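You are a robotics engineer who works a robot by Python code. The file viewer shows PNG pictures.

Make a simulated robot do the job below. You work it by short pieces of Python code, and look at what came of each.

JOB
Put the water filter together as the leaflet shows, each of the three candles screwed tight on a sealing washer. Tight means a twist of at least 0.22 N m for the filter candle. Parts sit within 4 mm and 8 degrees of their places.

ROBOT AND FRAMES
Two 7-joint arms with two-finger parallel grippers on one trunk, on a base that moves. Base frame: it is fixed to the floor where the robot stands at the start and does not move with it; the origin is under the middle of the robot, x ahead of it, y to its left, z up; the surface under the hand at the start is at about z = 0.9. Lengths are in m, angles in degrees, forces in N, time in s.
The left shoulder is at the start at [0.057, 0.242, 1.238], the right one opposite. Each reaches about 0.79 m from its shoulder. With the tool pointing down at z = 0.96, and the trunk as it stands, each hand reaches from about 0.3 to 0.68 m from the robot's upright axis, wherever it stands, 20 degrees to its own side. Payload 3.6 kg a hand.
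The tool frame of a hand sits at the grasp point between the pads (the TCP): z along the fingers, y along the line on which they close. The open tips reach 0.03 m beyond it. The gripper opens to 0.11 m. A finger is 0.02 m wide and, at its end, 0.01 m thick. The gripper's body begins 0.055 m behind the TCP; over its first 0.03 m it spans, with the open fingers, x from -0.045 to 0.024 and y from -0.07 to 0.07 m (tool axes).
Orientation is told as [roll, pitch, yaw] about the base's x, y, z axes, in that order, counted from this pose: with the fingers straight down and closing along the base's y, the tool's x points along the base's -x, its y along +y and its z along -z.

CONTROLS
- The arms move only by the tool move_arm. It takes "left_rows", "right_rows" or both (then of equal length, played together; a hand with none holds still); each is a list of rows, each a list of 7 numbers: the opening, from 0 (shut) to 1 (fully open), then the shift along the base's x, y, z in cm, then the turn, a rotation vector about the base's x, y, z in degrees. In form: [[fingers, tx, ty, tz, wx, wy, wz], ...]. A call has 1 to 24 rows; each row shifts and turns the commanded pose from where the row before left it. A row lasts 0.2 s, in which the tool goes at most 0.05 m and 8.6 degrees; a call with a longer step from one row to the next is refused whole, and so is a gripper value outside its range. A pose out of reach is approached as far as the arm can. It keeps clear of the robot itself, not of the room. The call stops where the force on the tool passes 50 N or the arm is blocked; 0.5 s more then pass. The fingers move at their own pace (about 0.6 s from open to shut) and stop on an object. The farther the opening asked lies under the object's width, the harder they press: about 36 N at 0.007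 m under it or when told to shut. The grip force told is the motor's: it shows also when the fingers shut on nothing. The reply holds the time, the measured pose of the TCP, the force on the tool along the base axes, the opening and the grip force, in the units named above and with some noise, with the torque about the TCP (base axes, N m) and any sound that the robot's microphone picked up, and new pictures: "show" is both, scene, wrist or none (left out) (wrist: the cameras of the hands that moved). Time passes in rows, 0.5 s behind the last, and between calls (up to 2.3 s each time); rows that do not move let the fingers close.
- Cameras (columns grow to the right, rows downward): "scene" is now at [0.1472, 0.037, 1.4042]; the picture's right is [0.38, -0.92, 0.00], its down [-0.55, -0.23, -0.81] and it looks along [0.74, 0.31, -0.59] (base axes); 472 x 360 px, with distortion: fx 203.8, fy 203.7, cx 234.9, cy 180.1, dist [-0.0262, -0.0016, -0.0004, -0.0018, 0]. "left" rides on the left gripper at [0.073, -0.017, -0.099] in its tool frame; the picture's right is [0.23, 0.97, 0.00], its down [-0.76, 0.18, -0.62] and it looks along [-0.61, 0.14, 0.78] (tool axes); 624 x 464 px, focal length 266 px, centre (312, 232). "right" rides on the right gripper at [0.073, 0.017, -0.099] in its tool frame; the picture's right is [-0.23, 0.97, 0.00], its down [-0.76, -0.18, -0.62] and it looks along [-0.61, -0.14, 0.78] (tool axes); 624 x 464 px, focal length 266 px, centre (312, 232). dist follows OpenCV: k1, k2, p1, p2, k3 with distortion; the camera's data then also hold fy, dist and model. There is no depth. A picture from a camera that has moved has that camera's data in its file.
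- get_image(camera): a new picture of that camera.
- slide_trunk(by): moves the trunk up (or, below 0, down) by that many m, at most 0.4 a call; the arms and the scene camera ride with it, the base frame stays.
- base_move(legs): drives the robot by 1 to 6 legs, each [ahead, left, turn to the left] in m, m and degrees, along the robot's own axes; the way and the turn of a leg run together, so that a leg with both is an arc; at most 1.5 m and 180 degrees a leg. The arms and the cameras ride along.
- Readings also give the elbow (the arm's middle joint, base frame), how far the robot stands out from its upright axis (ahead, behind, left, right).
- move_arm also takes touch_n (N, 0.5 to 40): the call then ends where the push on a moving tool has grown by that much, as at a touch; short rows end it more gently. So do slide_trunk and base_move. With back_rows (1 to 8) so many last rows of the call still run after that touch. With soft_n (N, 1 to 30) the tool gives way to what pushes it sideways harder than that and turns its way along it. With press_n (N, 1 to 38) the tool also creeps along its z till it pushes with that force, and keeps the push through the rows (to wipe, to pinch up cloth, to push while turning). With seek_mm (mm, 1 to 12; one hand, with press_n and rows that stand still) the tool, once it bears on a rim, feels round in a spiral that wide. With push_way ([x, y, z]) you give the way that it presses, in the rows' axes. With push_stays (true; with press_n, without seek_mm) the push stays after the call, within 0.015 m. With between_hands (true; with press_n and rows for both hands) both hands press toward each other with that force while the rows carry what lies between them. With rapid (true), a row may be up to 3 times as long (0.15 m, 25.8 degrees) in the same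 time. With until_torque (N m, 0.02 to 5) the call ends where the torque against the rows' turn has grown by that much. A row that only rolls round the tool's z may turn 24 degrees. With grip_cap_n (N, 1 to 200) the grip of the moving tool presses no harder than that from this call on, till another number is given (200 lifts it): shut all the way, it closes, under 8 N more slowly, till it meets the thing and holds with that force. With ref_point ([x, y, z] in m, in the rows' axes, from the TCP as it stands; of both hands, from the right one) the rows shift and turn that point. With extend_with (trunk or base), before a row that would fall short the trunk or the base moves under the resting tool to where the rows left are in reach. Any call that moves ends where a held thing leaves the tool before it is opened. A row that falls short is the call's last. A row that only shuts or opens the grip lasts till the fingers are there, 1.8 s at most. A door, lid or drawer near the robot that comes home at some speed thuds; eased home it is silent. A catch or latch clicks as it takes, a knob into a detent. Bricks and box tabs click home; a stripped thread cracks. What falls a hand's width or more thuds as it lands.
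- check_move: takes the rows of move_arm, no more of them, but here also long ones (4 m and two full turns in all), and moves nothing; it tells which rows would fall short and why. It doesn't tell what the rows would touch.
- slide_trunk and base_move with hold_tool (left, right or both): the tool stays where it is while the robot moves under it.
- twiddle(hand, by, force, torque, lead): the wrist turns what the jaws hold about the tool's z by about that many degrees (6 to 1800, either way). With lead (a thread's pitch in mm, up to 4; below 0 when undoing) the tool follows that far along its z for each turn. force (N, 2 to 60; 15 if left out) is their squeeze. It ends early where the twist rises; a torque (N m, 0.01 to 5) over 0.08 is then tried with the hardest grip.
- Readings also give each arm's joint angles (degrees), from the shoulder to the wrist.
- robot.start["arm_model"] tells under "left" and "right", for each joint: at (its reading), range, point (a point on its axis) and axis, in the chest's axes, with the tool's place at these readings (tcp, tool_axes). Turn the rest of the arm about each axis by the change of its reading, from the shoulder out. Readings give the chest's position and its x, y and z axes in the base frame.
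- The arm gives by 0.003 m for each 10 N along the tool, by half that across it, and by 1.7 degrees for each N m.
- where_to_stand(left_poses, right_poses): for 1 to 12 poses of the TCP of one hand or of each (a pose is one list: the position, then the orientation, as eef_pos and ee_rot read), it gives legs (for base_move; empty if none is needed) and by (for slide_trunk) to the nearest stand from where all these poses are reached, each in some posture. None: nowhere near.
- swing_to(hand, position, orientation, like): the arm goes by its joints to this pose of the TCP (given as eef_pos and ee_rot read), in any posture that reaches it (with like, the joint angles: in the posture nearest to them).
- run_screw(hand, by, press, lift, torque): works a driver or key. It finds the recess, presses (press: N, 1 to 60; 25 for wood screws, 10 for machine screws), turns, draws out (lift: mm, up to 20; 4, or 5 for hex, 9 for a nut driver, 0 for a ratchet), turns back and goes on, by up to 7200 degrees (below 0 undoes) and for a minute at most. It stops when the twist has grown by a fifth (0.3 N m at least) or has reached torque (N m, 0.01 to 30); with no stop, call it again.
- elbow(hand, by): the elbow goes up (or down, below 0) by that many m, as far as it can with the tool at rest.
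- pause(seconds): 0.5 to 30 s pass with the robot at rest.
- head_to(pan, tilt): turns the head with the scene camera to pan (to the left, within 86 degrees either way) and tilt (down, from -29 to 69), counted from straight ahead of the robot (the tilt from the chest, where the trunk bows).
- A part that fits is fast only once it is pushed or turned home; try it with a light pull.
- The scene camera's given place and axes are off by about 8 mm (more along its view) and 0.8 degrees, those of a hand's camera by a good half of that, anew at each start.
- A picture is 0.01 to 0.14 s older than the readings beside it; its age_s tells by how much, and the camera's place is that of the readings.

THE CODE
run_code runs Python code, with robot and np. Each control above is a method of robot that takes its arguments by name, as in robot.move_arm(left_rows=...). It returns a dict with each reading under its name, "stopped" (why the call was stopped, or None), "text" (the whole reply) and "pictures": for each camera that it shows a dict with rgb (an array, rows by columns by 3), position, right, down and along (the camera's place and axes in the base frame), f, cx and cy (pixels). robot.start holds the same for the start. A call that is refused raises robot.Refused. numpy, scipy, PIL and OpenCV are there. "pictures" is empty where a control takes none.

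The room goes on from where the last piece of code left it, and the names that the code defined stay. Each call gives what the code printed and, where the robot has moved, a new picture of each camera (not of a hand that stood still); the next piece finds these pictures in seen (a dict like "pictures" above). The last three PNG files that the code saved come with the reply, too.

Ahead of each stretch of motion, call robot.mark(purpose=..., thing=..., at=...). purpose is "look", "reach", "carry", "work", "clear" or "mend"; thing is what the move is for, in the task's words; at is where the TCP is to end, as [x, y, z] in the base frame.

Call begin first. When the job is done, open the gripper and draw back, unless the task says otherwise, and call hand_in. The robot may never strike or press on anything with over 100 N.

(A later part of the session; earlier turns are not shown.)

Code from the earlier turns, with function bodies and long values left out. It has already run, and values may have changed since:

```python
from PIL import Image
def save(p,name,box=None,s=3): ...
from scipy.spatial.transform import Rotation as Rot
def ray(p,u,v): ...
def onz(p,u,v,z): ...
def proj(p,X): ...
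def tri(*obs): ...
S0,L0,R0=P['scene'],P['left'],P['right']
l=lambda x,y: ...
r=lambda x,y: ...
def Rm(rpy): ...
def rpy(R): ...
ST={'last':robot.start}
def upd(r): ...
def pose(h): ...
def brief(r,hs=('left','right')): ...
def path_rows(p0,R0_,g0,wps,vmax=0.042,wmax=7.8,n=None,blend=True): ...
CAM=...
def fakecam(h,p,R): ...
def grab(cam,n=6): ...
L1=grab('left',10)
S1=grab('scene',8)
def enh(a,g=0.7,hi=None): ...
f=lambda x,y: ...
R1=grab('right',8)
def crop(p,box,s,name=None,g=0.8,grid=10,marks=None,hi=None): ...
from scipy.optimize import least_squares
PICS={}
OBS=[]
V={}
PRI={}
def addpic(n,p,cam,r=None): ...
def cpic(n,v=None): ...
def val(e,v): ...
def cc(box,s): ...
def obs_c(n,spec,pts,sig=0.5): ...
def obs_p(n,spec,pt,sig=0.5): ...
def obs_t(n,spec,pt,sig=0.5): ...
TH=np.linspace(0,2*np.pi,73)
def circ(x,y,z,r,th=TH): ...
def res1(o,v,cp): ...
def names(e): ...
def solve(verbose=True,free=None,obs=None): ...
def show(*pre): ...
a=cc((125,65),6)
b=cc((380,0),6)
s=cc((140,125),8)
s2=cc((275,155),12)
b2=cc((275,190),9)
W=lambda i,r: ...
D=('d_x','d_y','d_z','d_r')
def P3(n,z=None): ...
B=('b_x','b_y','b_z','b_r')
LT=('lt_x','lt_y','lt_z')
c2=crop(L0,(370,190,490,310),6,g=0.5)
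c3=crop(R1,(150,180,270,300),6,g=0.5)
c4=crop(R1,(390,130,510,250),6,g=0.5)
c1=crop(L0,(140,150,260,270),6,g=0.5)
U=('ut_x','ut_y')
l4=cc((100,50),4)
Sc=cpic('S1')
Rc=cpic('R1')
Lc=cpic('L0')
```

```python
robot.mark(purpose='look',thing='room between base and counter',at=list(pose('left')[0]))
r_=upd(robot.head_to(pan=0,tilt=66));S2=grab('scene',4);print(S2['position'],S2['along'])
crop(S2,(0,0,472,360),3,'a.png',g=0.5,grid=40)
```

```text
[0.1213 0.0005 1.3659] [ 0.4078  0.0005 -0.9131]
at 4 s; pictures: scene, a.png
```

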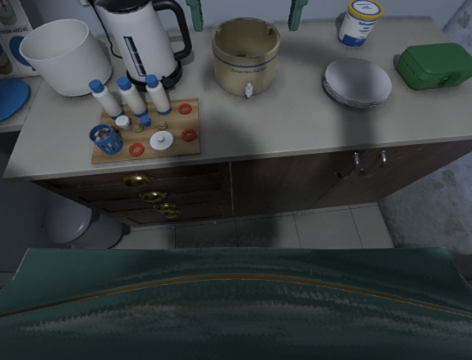

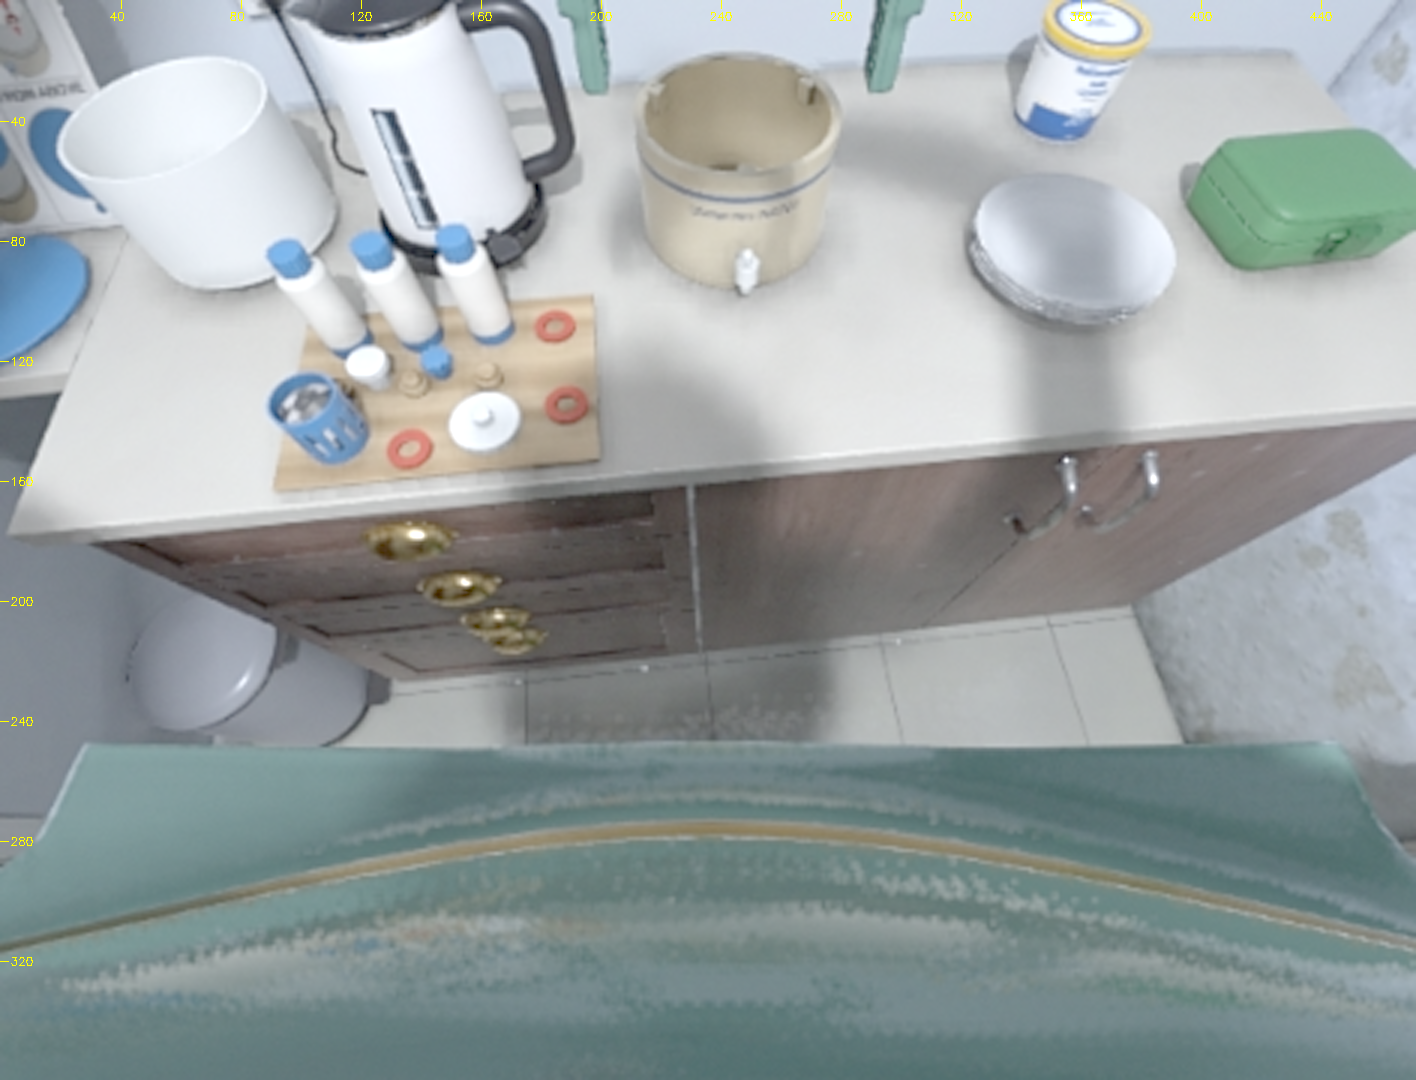

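```python
print(r_['text'])
addpic('S2',S2,'scene');t3=cc((0,0),3)
for spec,pt in[(W(1,0)[:3],(566,404)),(W(2,0)[:3],(409,448)),(W(3,0)[:3],(555,325)),(P3('q1','zb'),(601,459)),(P3('q2','zb'),(275,490)),(P3('q3','zb'),(594,295))]: obs_p('S2',spec,t3([pt]),0.6)
obs_c('S2',LT+('lt_ro',),t3([(636,118),(660,78),(735,53),(810,72),(842,118),(815,155),(742,175),(670,160)]),0.9)
obs_c('S2',('lt_x','lt_y','zt','lt_ro'),t3([(655,250),(690,276),(780,280),(815,252)]),0.9)
obs_c('S2',U+('ut_z','ut_r'),t3([(59,150),(85,105),(150,68),(215,57),(262,80),(268,120),(220,160),(140,183),(80,178)]),0.8)
PRI['zt']=(0.9,0.003)
solve();show('z','lt','ut','tap')
S2c=cpic('S2')
for pt in[(400,680),(700,652),(1130,604)]: print('cab bottom',onz(S2c,*t3([pt])[0],0.1),onz(S2c,*t3([pt])[0],0.0))
print('pull',tri((S2c,*t3([(408,540)])[0]),(cpic('S1'),185,278)))
def reach(h,p,a):
    p0,R0_=pose(h)
    row=[1.]+list((np.array(p)-p0)*100)+list(Rot.from_matrix(Rm(a)@R0_.T).as_rotvec(degrees=True))
    return robot.check_move(**{h+'_rows':[[float(x) for x in row]]})['text']
for z in(1.17,1.05,0.96):
    for x in(0.62,0.65,0.68,0.72):
        print(z,x,reach('right',[x,-0.24,z],[0,0,0]))
```

```text
time_s: 4.5
left_eef_pos: [0.5646, 0.7355, 1.0693]
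left_ee_rot: [-0.1, -53.9, 14.1]
left_ft_force: [-1.0, 0.0, -0.4]
left_wrist_torque: [0.01, -0.03, -0.02]
left_width: 0.1101
left_grip_force: 0.1
left_joint angles: [89.5, 70.5, -96.3, 40.2, 134.9, -35.6, -25.4]
left_elbow: [0.1858, 0.5268, 1.2253]
right_eef_pos: [0.4121, -0.0116, 1.2468]
right_ee_rot: [0.1, 0.1, 0.0]
right_ft_force: [0.3, 1.1, -0.6]
right_wrist_torque: [-0.02, 0.01, -0.02]
right_width: 0.11
right_grip_force: 0.1
right_joint angles: [131.1, 13.1, -98.5, 90.4, -91.2, 109.9, -140.7]
right_elbow: [0.3109, -0.2815, 1.4186]
trunk travel left (down, up): [-0.354, 0.409]
robot x, y, heading: [-0.001, 0.0013, -0.0]
stands out: [0.61, 0.278, 0.805, 0.345]
chest position: [0.0368, 0.0007, 1.2445]
chest axes: [[0.9948, 0.0, -0.1014], [0.0, 1.0, -0.0003], [0.1014, 0.0003, 0.9948]]
head pan, tilt: [0.1, 65.9]
cost 99.1 n 407
  big L0 ('q1_x', 'q1_y', 'zb') [-1.4 -0.1]
  big L1 ('ut_x', 'ut_y', 'ut_z', 'ut_r') [ 0.8 -2.5 -4.   1.  -0.1 -1.6 -1.5]
zb=0.9063(1.7), zt=0.8992(2.6)
lt_x=0.7173(3.0), lt_y=-0.0275(0.9), lt_z=1.0233(2.2), lt_ro=0.0957(0.8), lt_ri=0.0882(0.8)
ut_x=0.7198(1.6), ut_y=0.5138(1.1), ut_z=1.0310(1.0), ut_r=0.0966(0.7), ut_zb=0.9044(1.8)
tap_x=0.6015(5.8), tap_y=-0.0364(1.4), tap_z=0.9608(7.5)
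cab bottom [0.3783 0.6518 0.1   ] [0.3985 0.7031 0.    ]
cab bottom [0.4365 0.0252 0.1   ] [0.4613 0.0271 0.    ]
cab bottom [ 0.5355 -0.9199  0.1   ] [ 0.5681 -0.9923  0.    ]
pull (array([0.3689, 0.2959, 0.8312]), [0.0019, 0.0019])
1.17 0.62 right hand would fall short: row 1 (row 1: joint 7 at its end (1 is at the shoulder); short by 0.099 m and 0.0 degrees; another posture of the arm reaches the last pose; with extend_with the robot looks for a place from which the rows are in reach)
1.17 0.65 right hand would fall short: row 1 (row 1: joint 7 at its end (1 is at the shoulder); short by 0.132 m and 0.0 degrees; another posture of the arm reaches the last pose; with extend_with the robot looks for a place from which the rows are in reach)
1.17 0.68 right hand would fall short: row 1 (row 1: joint 7 at its end (1 is at the shoulder); short by 0.164 m and 0.0 degrees; no clear posture reaches the last pose from here; it does with the base 0.1 m ahead and 0.0 to the left; it does with the tool turned by [0.0, -30.0, 0.0] degrees about the base axes; with extend_with the robot looks for a place from which the rows are in reach)
1.17 0.72 right hand would fall short: row 1 (row 1: joint 7 at its end (1 is at the shoulder); short by 0.202 m and 1.0 degrees; no clear posture reaches the last pose from here; it does with the base 0.2 m ahead and 0.0 to the left; with extend_with the robot looks for a place from which the rows are in reach)
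1.05 0.62 right hand would fall short: row 1 (row 1: joint 7 at its end (1 is at the shoulder); short by 0.051 m and 0.0 degrees; another posture of the arm reaches the last pose; with extend_with the robot looks for a place from which the rows are in reach)
1.05 0.65 right hand would fall short: row 1 (row 1: joint 7 at its end (1 is at the shoulder); short by 0.094 m and 0.0 degrees; another posture of the arm reaches the last pose; with extend_with the robot looks for a place from which the rows are in reach)
1.05 0.68 right hand would fall short: row 1 (row 1: joint 7 at its end (1 is at the shoulder); short by 0.132 m and 0.0 degrees; the last pose is in reach with the trunk moved by -0.1 m; with extend_with the robot looks for a place from which the rows are in reach)
1.05 0.72 right hand would fall short: row 1 (row 1: joint 7 at its end (1 is at the shoulder); short by 0.183 m and 0.0 degrees; no clear posture reaches the last pose from here; it does with the base 0.1 m ahead and 0.0 to the left and the trunk moved by -0.15; with extend_with the robot looks for a place from which the rows are in reach)
0.96 0.62 right hand would fall short: row 1 (row 1: joint 7 at its end (1 is at the shoulder); short by 0.032 m and 0.0 degrees; another posture of the arm reaches the last pose; with extend_with the robot looks for a place from which the rows are in reach)
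0.96 0.65 right hand would fall short: row 1 (row 1: joint 7 at its end (1 is at the shoulder); short by 0.077 m and 0.0 degrees; another posture of the arm reaches the last pose; with extend_with the robot looks for a place from which the rows are in reach)
0.96 0.68 right hand would fall short: row 1 (row 1: joint 7 at its end (1 is at the shoulder); short by 0.12 m and 0.0 degrees; the last pose is in reach with the trunk moved by -0.2 m; with extend_with the robot looks for a place from which the rows are in reach)
0.96 0.72 right hand would fall short: row 1 (row 1: joint 7 at its end (1 is at the shoulder); short by 0.175 m and 0.0 degrees; the last pose is in reach with the trunk moved by -0.2 m; with extend_with the robot looks for a place from which the rows are in reach)
at 4 s; pictures: scene
```

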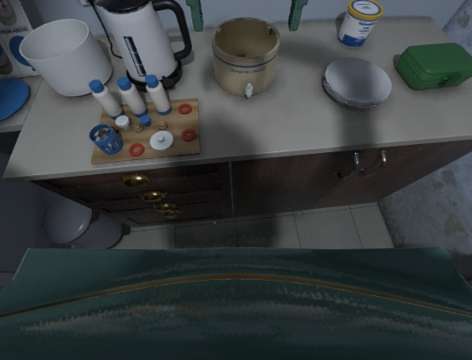

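```python
AM=robot.start['arm_model']
def fk(h,q,full=False):
    m=AM[h];R=np.eye(3);t=np.zeros(3);pts=[]
    for i in range(7):
        p=np.array(m['point'][i]);a=np.array(m['axis'][i]);a=a/np.linalg.norm(a)
        pts.append(R@p+t)
        Ri=Rot.from_rotvec(a*np.radians(q[i]-m['at'][i])).as_matrix()
        t=R@(p-Ri@p)+t;R=R@Ri
    T=np.array(m['tool_axes']).T
    return (R@np.array(m['tcp'])+t,R@T,pts) if full else (R@np.array(m['tcp'])+t,R@T)
def chest(r=None):
    r=r or ST['last'];return np.array(r['chest position']),np.array(r['chest axes']).T
def ik(h,p,R,q0,ch=None,wq=0.0005):
    c,C=ch or chest();pc=C.T@(np.array(p)-c);Rc=C.T@R;rg=np.array(AM[h]['range'])
    def F(q):
        a,B=fk(h,q);return np.r_[(a-pc)*10,Rot.from_matrix(B@Rc.T).as_rotvec()*2,wq*np.radians(q-np.array(q0))*10]
    so=least_squares(F,np.clip(q0,rg[:,0]+.5,rg[:,1]-.5),bounds=(rg[:,0],rg[:,1]),max_nfev=60)
    return so.x.round(0),round(float(np.linalg.norm(so.fun[:3])/10),4),round(float(np.degrees(np.linalg.norm(so.fun[3:6])/2)),1)
c,C=chest();a_,B_=fk('left',ST['last']['left_joint angles']);print(c+C@a_,rpy(C@B_))
for x in(0.76,0.8,0.85,0.9,0.95,1.0):
    for y in(-0.03,):
        o=robot.where_to_stand(right_poses=[[x,y,1.16,0,0,0]]);print(x,y,o['text'].replace('\n',' ') if o else o)
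o=robot.where_to_stand(right_poses=[[0.77,-0.03,1.16,0,0,0],[0.435,0.34,0.95,0,0,0],[0.64,0.46,1.02,0,0,-50],[0.72,-0.03,0.97,0,0,0]]);print(o['text'])
o=robot.where_to_stand(right_poses=[[0.77,-0.03,1.16,0,0,0],[0.435,0.34,0.95,0,0,0],[0.64,0.46,1.02,0,0,-50],[0.72,-0.03,0.97,0,0,0],[0.62,0.774,0.95,0,0,0]]);print(o['text'])
o=robot.where_to_stand(left_poses=[[0.77,-0.03,1.16,0,0,0],[0.435,0.34,0.95,0,0,0],[0.64,0.46,1.02,0,0,-50],[0.72,-0.03,0.97,0,0,0]]);print(o['text'])
o=robot.where_to_stand(left_poses=[[0.77,-0.03,1.16,0,0,0],[0.435,0.34,0.95,0,0,0],[0.64,0.46,1.02,0,0,-50],[0.72,-0.03,0.97,0,0,0],[0.62,0.774,0.95,0,0,0]]);print(o['text'])
```

```text
[0.5654 0.7341 1.07  ] [ -0.0295 -54.0249  13.8205]
0.76 -0.03 legs: [[0.15, 0.0, 0.0], [0.0, 0.0, 30.0]] by: 0.0
0.8 -0.03 legs: [[0.15, 0.0, 0.0], [0.0, 0.0, 60.0]] by: 0.0
0.85 -0.03 legs: [[0.15, 0.0, 0.0], [0.0, 0.0, 60.0]] by: 0.0
0.9 -0.03 legs: [[0.15, 0.0, 0.0], [0.0, 0.0, 60.0]] by: 0.0
0.95 -0.03 legs: None by: None
1.0 -0.03 legs: None by: None
legs: [[0.075, 0.15, 0.0], [0.0, 0.0, 60.0]]
by: 0.0
legs: None
by: None
legs: [[0.15, -0.075, 0.0], [0.0, 0.0, -30.0]]
by: 0.0
legs: None
by: None
at 4 s; pictures: scene
```

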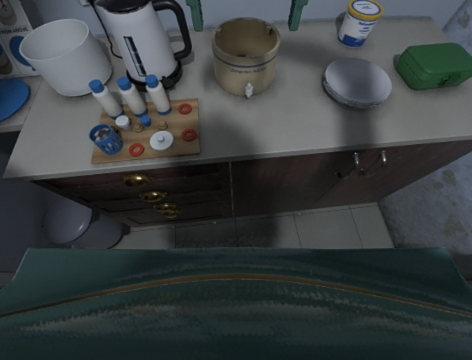

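```python
addpic('S0',S0,'scene');S0c=cpic('S0')
def boxpts(p,R,xs,ys,zs,n=25):
    out=[]
    for x in xs:
        for y in ys: out+= [[x,y,z] for z in np.linspace(*zs,8)]
    for z in zs:
        for x in xs: out+=[[x,y,z] for y in np.linspace(*ys,n)]
        for y in ys: out+=[[x,y,z] for x in np.linspace(*xs,n//2)]
    return p+np.array(out)@R.T
pl,Rl=np.array(robot.start['left_eef_pos']),Rm(robot.start['left_ee_rot'])
pr,Rr=np.array(robot.start['right_eef_pos']),Rm(robot.start['right_ee_rot'])
crop(S0,(35,60,180,185),9,'a.png',marks=[proj(S0c,boxpts(pl,Rl,(-.045,.024),(-.07,.07),(-.085,-.055))),proj(S0c,[pl+Rl@np.array([x,y,0.03]) for y in(-.055,.055) for x in(.0095,-.0095)]),proj(S0c,pl+Rl@CAM['left'][0])],g=0.6)
crop(S1,(280,50,445,220),7,'b.png',marks=[proj(S0c,boxpts(pr,Rr,(-.045,.024),(-.07,.07),(-.085,-.055))),proj(S0c,[pr+Rr@np.array([x,y,0.03]) for y in(-.055,.055) for x in(.0095,-.0095)]),proj(S0c,pr+Rr@CAM['right'][0])],g=0.6)
crop(S0,(35,60,180,185),9,'c.png',g=0.6)
```

```text
at 4 s; pictures: a.png, b.png, c.png
```

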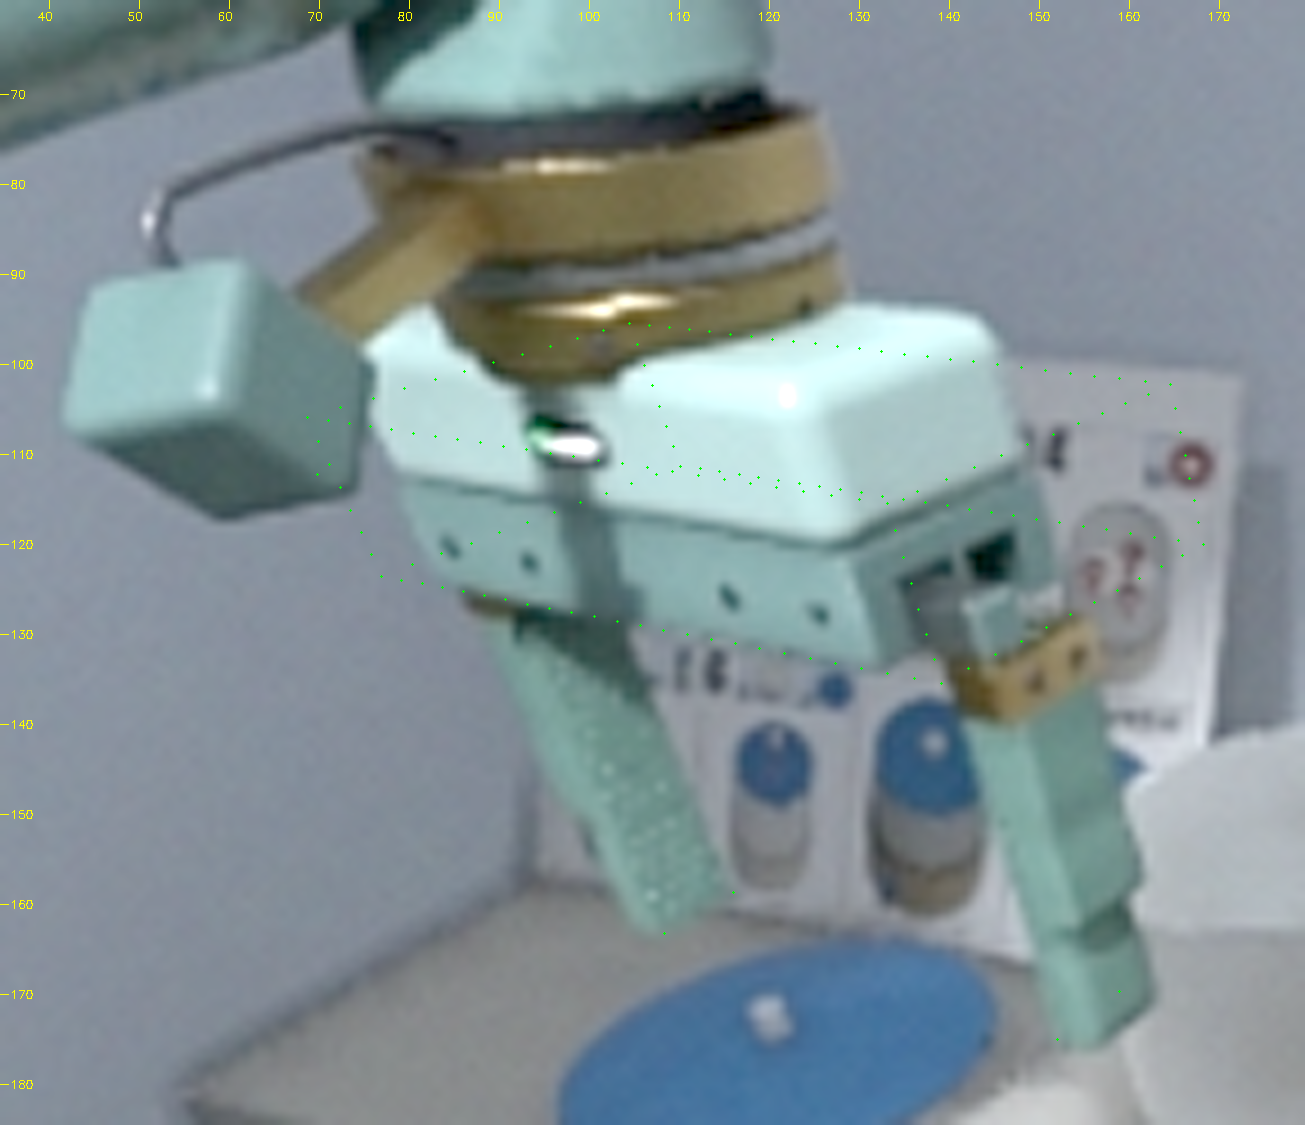

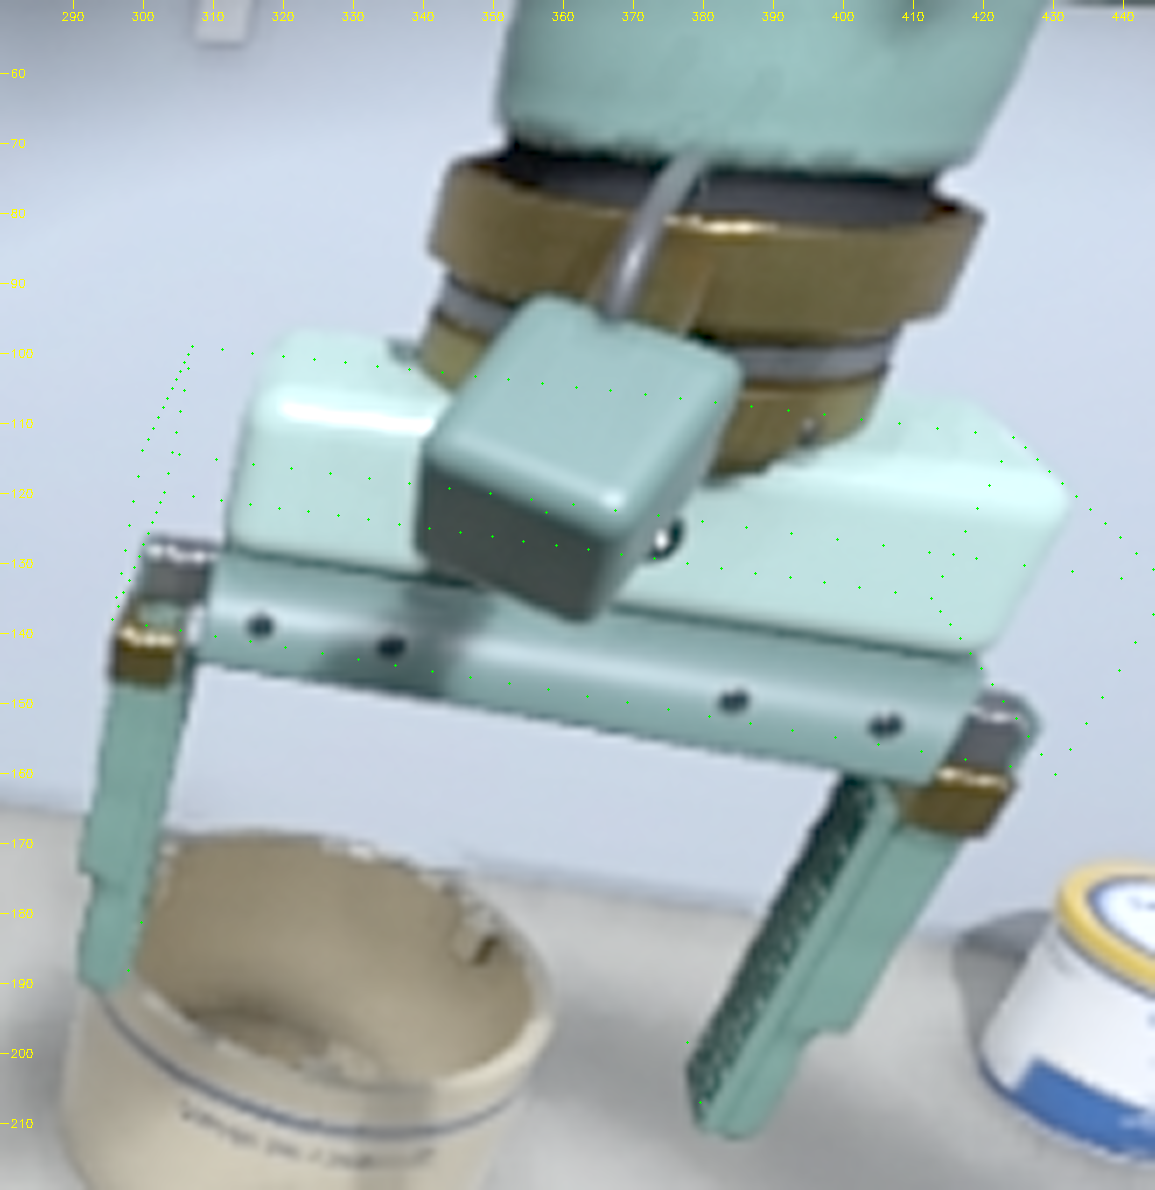

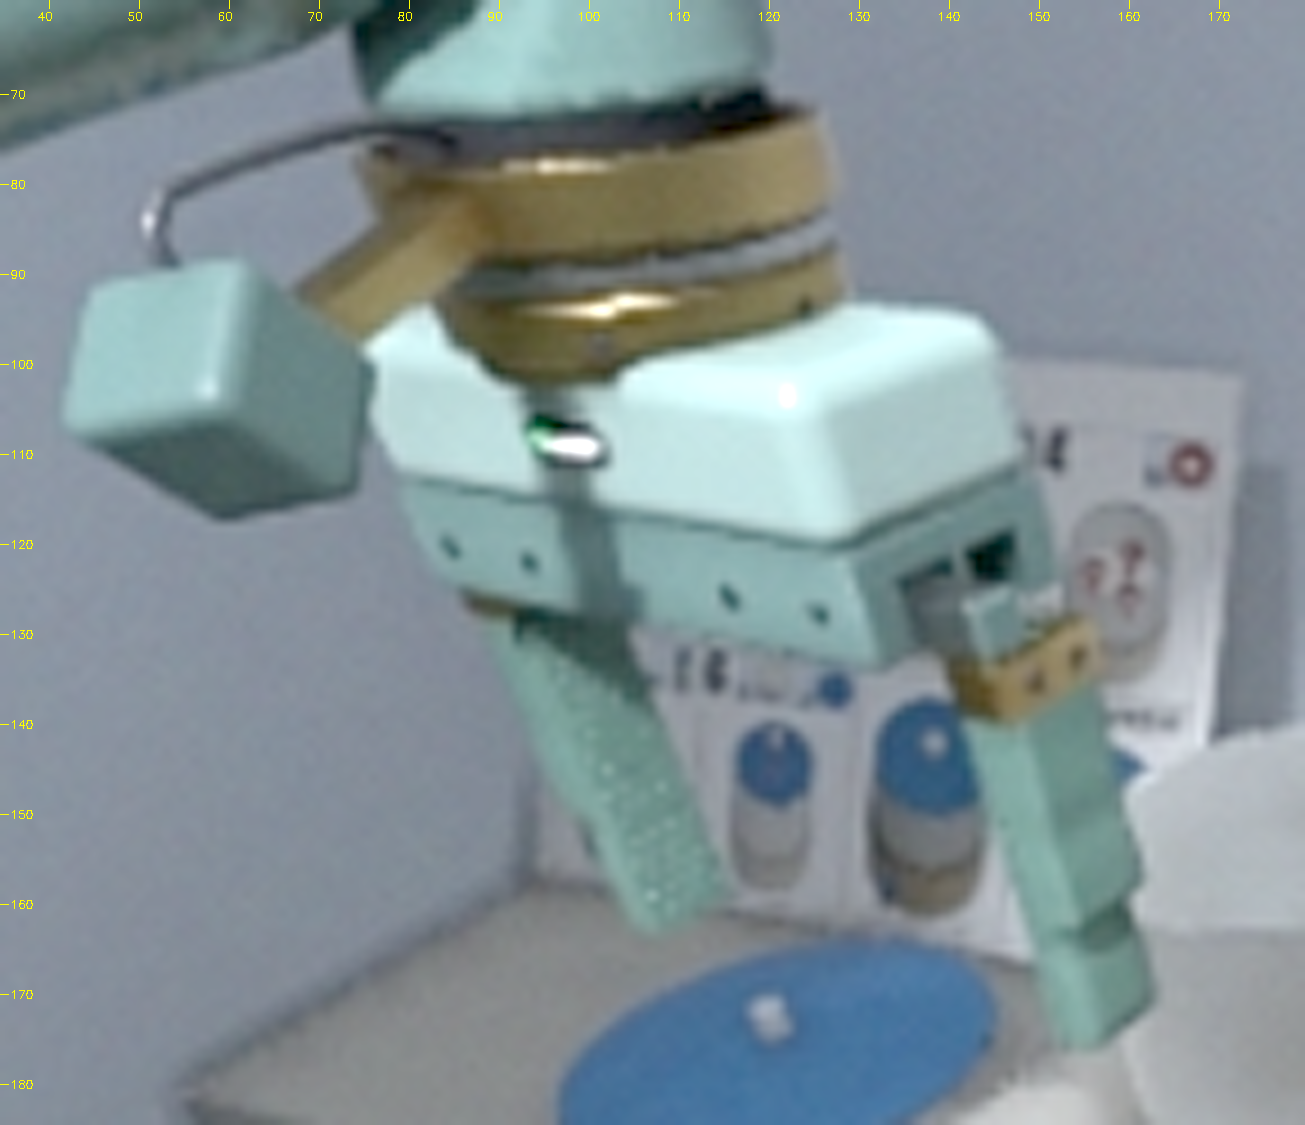

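```python
def chest_at(x,y,hd,dz=0):
    c,C=np.array([0.037,0,1.243+dz]),np.array(robot.start['chest axes']).T;Z=Rot.from_euler('z',hd,degrees=True).as_matrix()
    return np.array([x,y,0])+Z@c,Z@C
ch=chest_at(0.08,0.23,30)
qa=np.array(ST['last']['right_joint angles'])
tests=[('basket',[.435,.339,.975],30),('basket-in',[.717,-.028,.975],0),('cover',[.448,.204,.945],20),('knob',[.51,.256,.94],6),('tap',[.6,-.037,.985],4),
('rim',[.645,.452,1.02],130),('rim',[.645,.452,1.02],-50),('rimplace',[.622,-.035,1.16],94),('rimplace',[.622,-.035,1.16],-86),('w1',[.469,.132,.937],20),('far',[.765,-.025,1.2],4),('s124',[.69,.011,1.2],124),('s244',[.696,-.07,1.2],-116),('c3',[.549,.354,1.02],30),('lidknob',[.717,-.028,1.25],0)]
for n,p,yw in tests:
    out=[]
    for q0 in([110,25,-90,80,-90,110,-120],[110,25,-90,80,-90,110,120],[110,25,-90,80,150,-110,0],[110,25,-90,80,-150,-110,0]):
        q,e,er=ik('right',p,Rm([0,0,yw]),q0,ch)
        if e<0.003 and er<1: out.append(q.astype(int).tolist())
    print(n,yw,*out)
```

```text
basket 30 [97, 28, -106, 120, -124, 90, -114] [102, 26, -111, 120, 110, -85, 118]
basket-in 0 [99, 79, -108, 86, -115, 90, -170] [31, 68, -18, 86, -151, 120, 172] [98, 79, -107, 86, 118, -90, 63]
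cover 20 [92, 54, -112, 137, -136, 90, -111] [87, 55, -106, 137, 97, -94, 123]
knob 6 [92, 47, -108, 120, -129, 88, -106] [93, 47, -109, 120, 103, -87, 125]
tap 4 [93, 98, -100, 116, -123, 93, -163] [95, 98, -102, 116, 112, -94, 73]
rim 130 [100, 8, -107, 52, -106, 96, 93] [96, 9, -97, 52, 126, -102, -26]
rim -50 [98, 9, -103, 52, -110, 98, -88] [111, 2, -135, 52, 155, -80, 138]
rimplace 94 [108, 92, -82, 109, -139, 142, 78] [112, 92, -85, 109, 152, -142, 9]
rimplace -86 [110, 92, -83, 109, -139, 142, -102] [103, 92, -76, 109, -138, 141, -101] [118, 92, -91, 109, 152, -143, -170]
w1 20 [92, 72, -114, 140, -139, 87, -124] [85, 73, -106, 140, 93, -90, 108]
far 4 [130, 66, -112, 63, -129, 131, 155] [132, 65, -116, 63, 146, -129, 68]
s124 124 [141, 74, -119, 90, -127, 133, 51] [119, 76, -91, 90, 154, -145, -21]
s244 -116 [130, 82, -101, 84, -149, 149, -93] [167, 78, -147, 84, -128, 132, -82] [97, 81, -63, 84, 161, -164, -138]
c3 30 [104, 31, -106, 101, -113, 92, -139] [112, 28, -117, 101, 125, -82, 91]
lidknob 0 [144, 70, -118, 74, -138, 145, 155] [153, 67, -132, 74, 157, -136, 83]
at 4 s; pictures: none, as the robot has not moved
```

```python
def go(h,wps,g0=None,show='none',check=True,n=None,vmax=0.042,wmax=7.8,pre=None,post=None,**kw):
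    p0,R0_=pose(h)
    if g0 is None: g0=ST.get('g_'+h,1.0)
    rows=(pre or [])+path_rows(p0,R0_,g0,[(w[0],w[1] if np.ndim(w[1])==2 else Rm(w[1]),w[2]) for w in wps],n=n,vmax=vmax,wmax=wmax)+(post or [])
    if check:
        t=robot.check_move(**{h+'_rows':rows})['text']
        if not t.startswith('every row'): raise RuntimeError(t)
    r=upd(robot.move_arm(**{h+'_rows':rows},show=show,**kw));ST['g_'+h]=rows[-1][0];brief(r,(h,));return r
robot.mark(purpose='clear',thing='leaflet',at=[0.26,0.38,1.12])
go('left',[([0.26,0.38,1.12],[0,-10,5],1)])
robot.mark(purpose='reach',thing='stone basket',at=[0.443,0.426,1.247])
r_=upd(robot.base_move(legs=[[0.08,0.23,0],[0,0,30]]));print(r_['text'])
r_=upd(robot.head_to(pan=-36,tilt=42));print(r_['head pan, tilt'])
```

```text
Traceback (most recent call last):
  File "code15", line 11, in <module>
    go('left',[([0.26,0.38,1.12],[0,-10,5],1)])
    ~~^^^^^^^^^^^^^^^^^^^^^^^^^^^^^^^^^^^^^^^^^
  File "code15", line 8, in go
    if not t.startswith('every row'): raise RuntimeError(t)
                                      ^^^^^^^^^^^^^^^^^^^^^
RuntimeError: left hand would fall short: row 12, 13 (row 12: joint 4 at its end (1 is at the shoulder); short by 0.005 m and 0.0 degrees; the last pose is in reach with the trunk moved by -0.1 m; with extend_with the robot looks for a place from which the rows are in reach)
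at 4 s; pictures: scene
```

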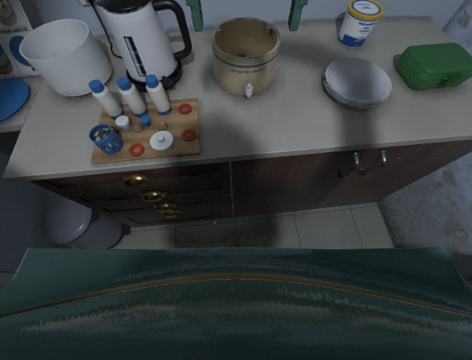

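```python
robot.mark(purpose='clear',thing='leaflet',at=[0.29,0.42,1.11])
go('left',[([0.29,0.42,1.11],[0,-5,5],1)])
robot.mark(purpose='reach',thing='stone basket',at=[0.443,0.426,1.247])
r_=upd(robot.base_move(legs=[[0.08,0.23,0],[0,0,30]]));print(r_['text'])
r_=upd(robot.head_to(pan=-36,tilt=42));print(r_['head pan, tilt'])
```

```text
t 7.2 stopped None
left pos [0.2897, 0.4186, 1.1106] rot [0.0, -5.3, 5.0] F [-0.2, -0.2, -0.4] T [0.01, 0.02, -0.01] w 0.1101 gf 0.0 
   q [103.6, 101.3, -80.7, 135.1, 139.4, -121.9, 81.3] elb [0.0242, 0.5523, 1.2329]
  >> left joints allow a turn about the tool's z of: [270.0, -90.0]
time_s: 10.6
left_eef_pos: [0.1232, 0.7376, 1.1116]
left_ee_rot: [-0.1, -5.3, 34.8]
left_ft_force: [0.6, 0.4, -0.9]
left_wrist_torque: [0.05, -0.01, -0.02]
left_width: 0.1101
left_grip_force: 0.1
left_joint angles: [103.6, 101.2, -80.6, 134.9, 139.7, -122.1, 81.3]
left_elbow: [-0.1743, 0.7236, 1.2326]
right_eef_pos: [0.4418, 0.4247, 1.2451]
right_ee_rot: [-0.1, 0.1, 29.8]
right_ft_force: [0.0, 0.3, -0.3]
right_wrist_torque: [0.0, 0.02, -0.03]
right_width: 0.11
right_grip_force: 0.0
right_joint angles: [132.8, 13.0, -98.2, 89.7, -90.6, 111.2, -141.7]
right_elbow: [0.4924, 0.1399, 1.4128]
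trunk travel left (down, up): [-0.347, 0.416]
robot x, y, heading: [0.08, 0.2322, 29.9]
stands out: [0.47, 0.321, 0.619, 0.345]
chest position: [0.1135, 0.2506, 1.2331]
chest axes: [[0.8618, 0.4953, -0.1094], [-0.4983, 0.867, 0.0001], [0.0949, 0.0545, 0.994]]
head pan, tilt: [0.1, 65.9]
[-36.1, 42.1]
at 12 s; pictures: scene, right, left
```

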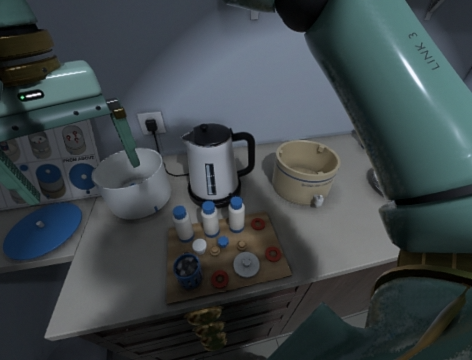

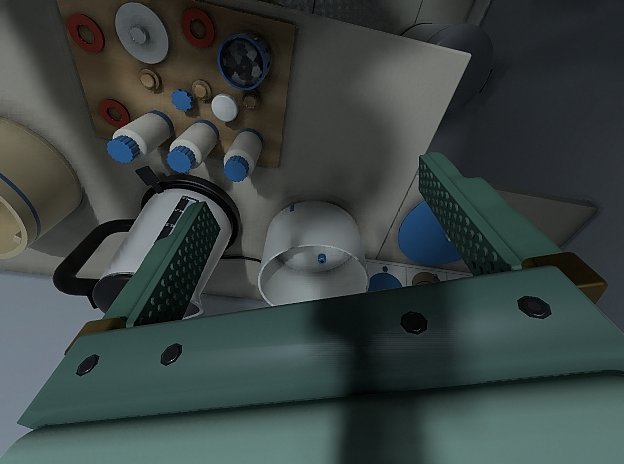

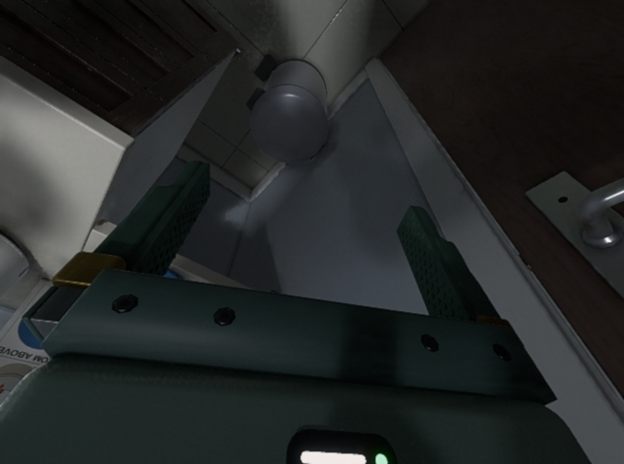

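```python
def still(n=3):
    # mean of readings that come with still pictures
    pass
g=robot.get_image(camera='right');print(g.keys());print(g['text'])
R2=grab('right',6);S3=grab('scene',6)
addpic('R2',R2,'right',ST['last']);addpic('S3',S3,'scene')
def model():
    return [W(1,'w_ro'),W(2,'w_ro'),W(3,'w_ro'),D,B,('n_x','n_y','n_z','n_r'),('k_x','k_y','k_z',0.012)]+[(f'c{i}_x',f'c{i}_y','c_z','c_rk') for i in(1,2,3)]+[LT+('lt_ro',),U+('ut_z','ut_r')]
def ov(n,specs,k=36):
    p=cpic(n);out=[]
    for s_ in specs:
        X=circ(*[val(e,V) for e in s_],th=np.linspace(0,2*np.pi,k,endpoint=False))
        X=X[(X-p['position'])@p['along']>0.02]
        if len(X): out.append(proj(p,X))
    return out
crop(R2,(55,0,310,195),6,'a.png',marks=ov('R2',model()),g=0.6)
crop(R2,(245,190,385,315),9,'b.png',marks=ov('R2',model()))
crop(S3,(90,120,350,310),6,'c.png',marks=ov('S3',model()))
```

```text
dict_keys(['stopped', 'text', 'taken', 'pictures'])
taken
at 12 s; pictures: a.png, b.png, c.png
```

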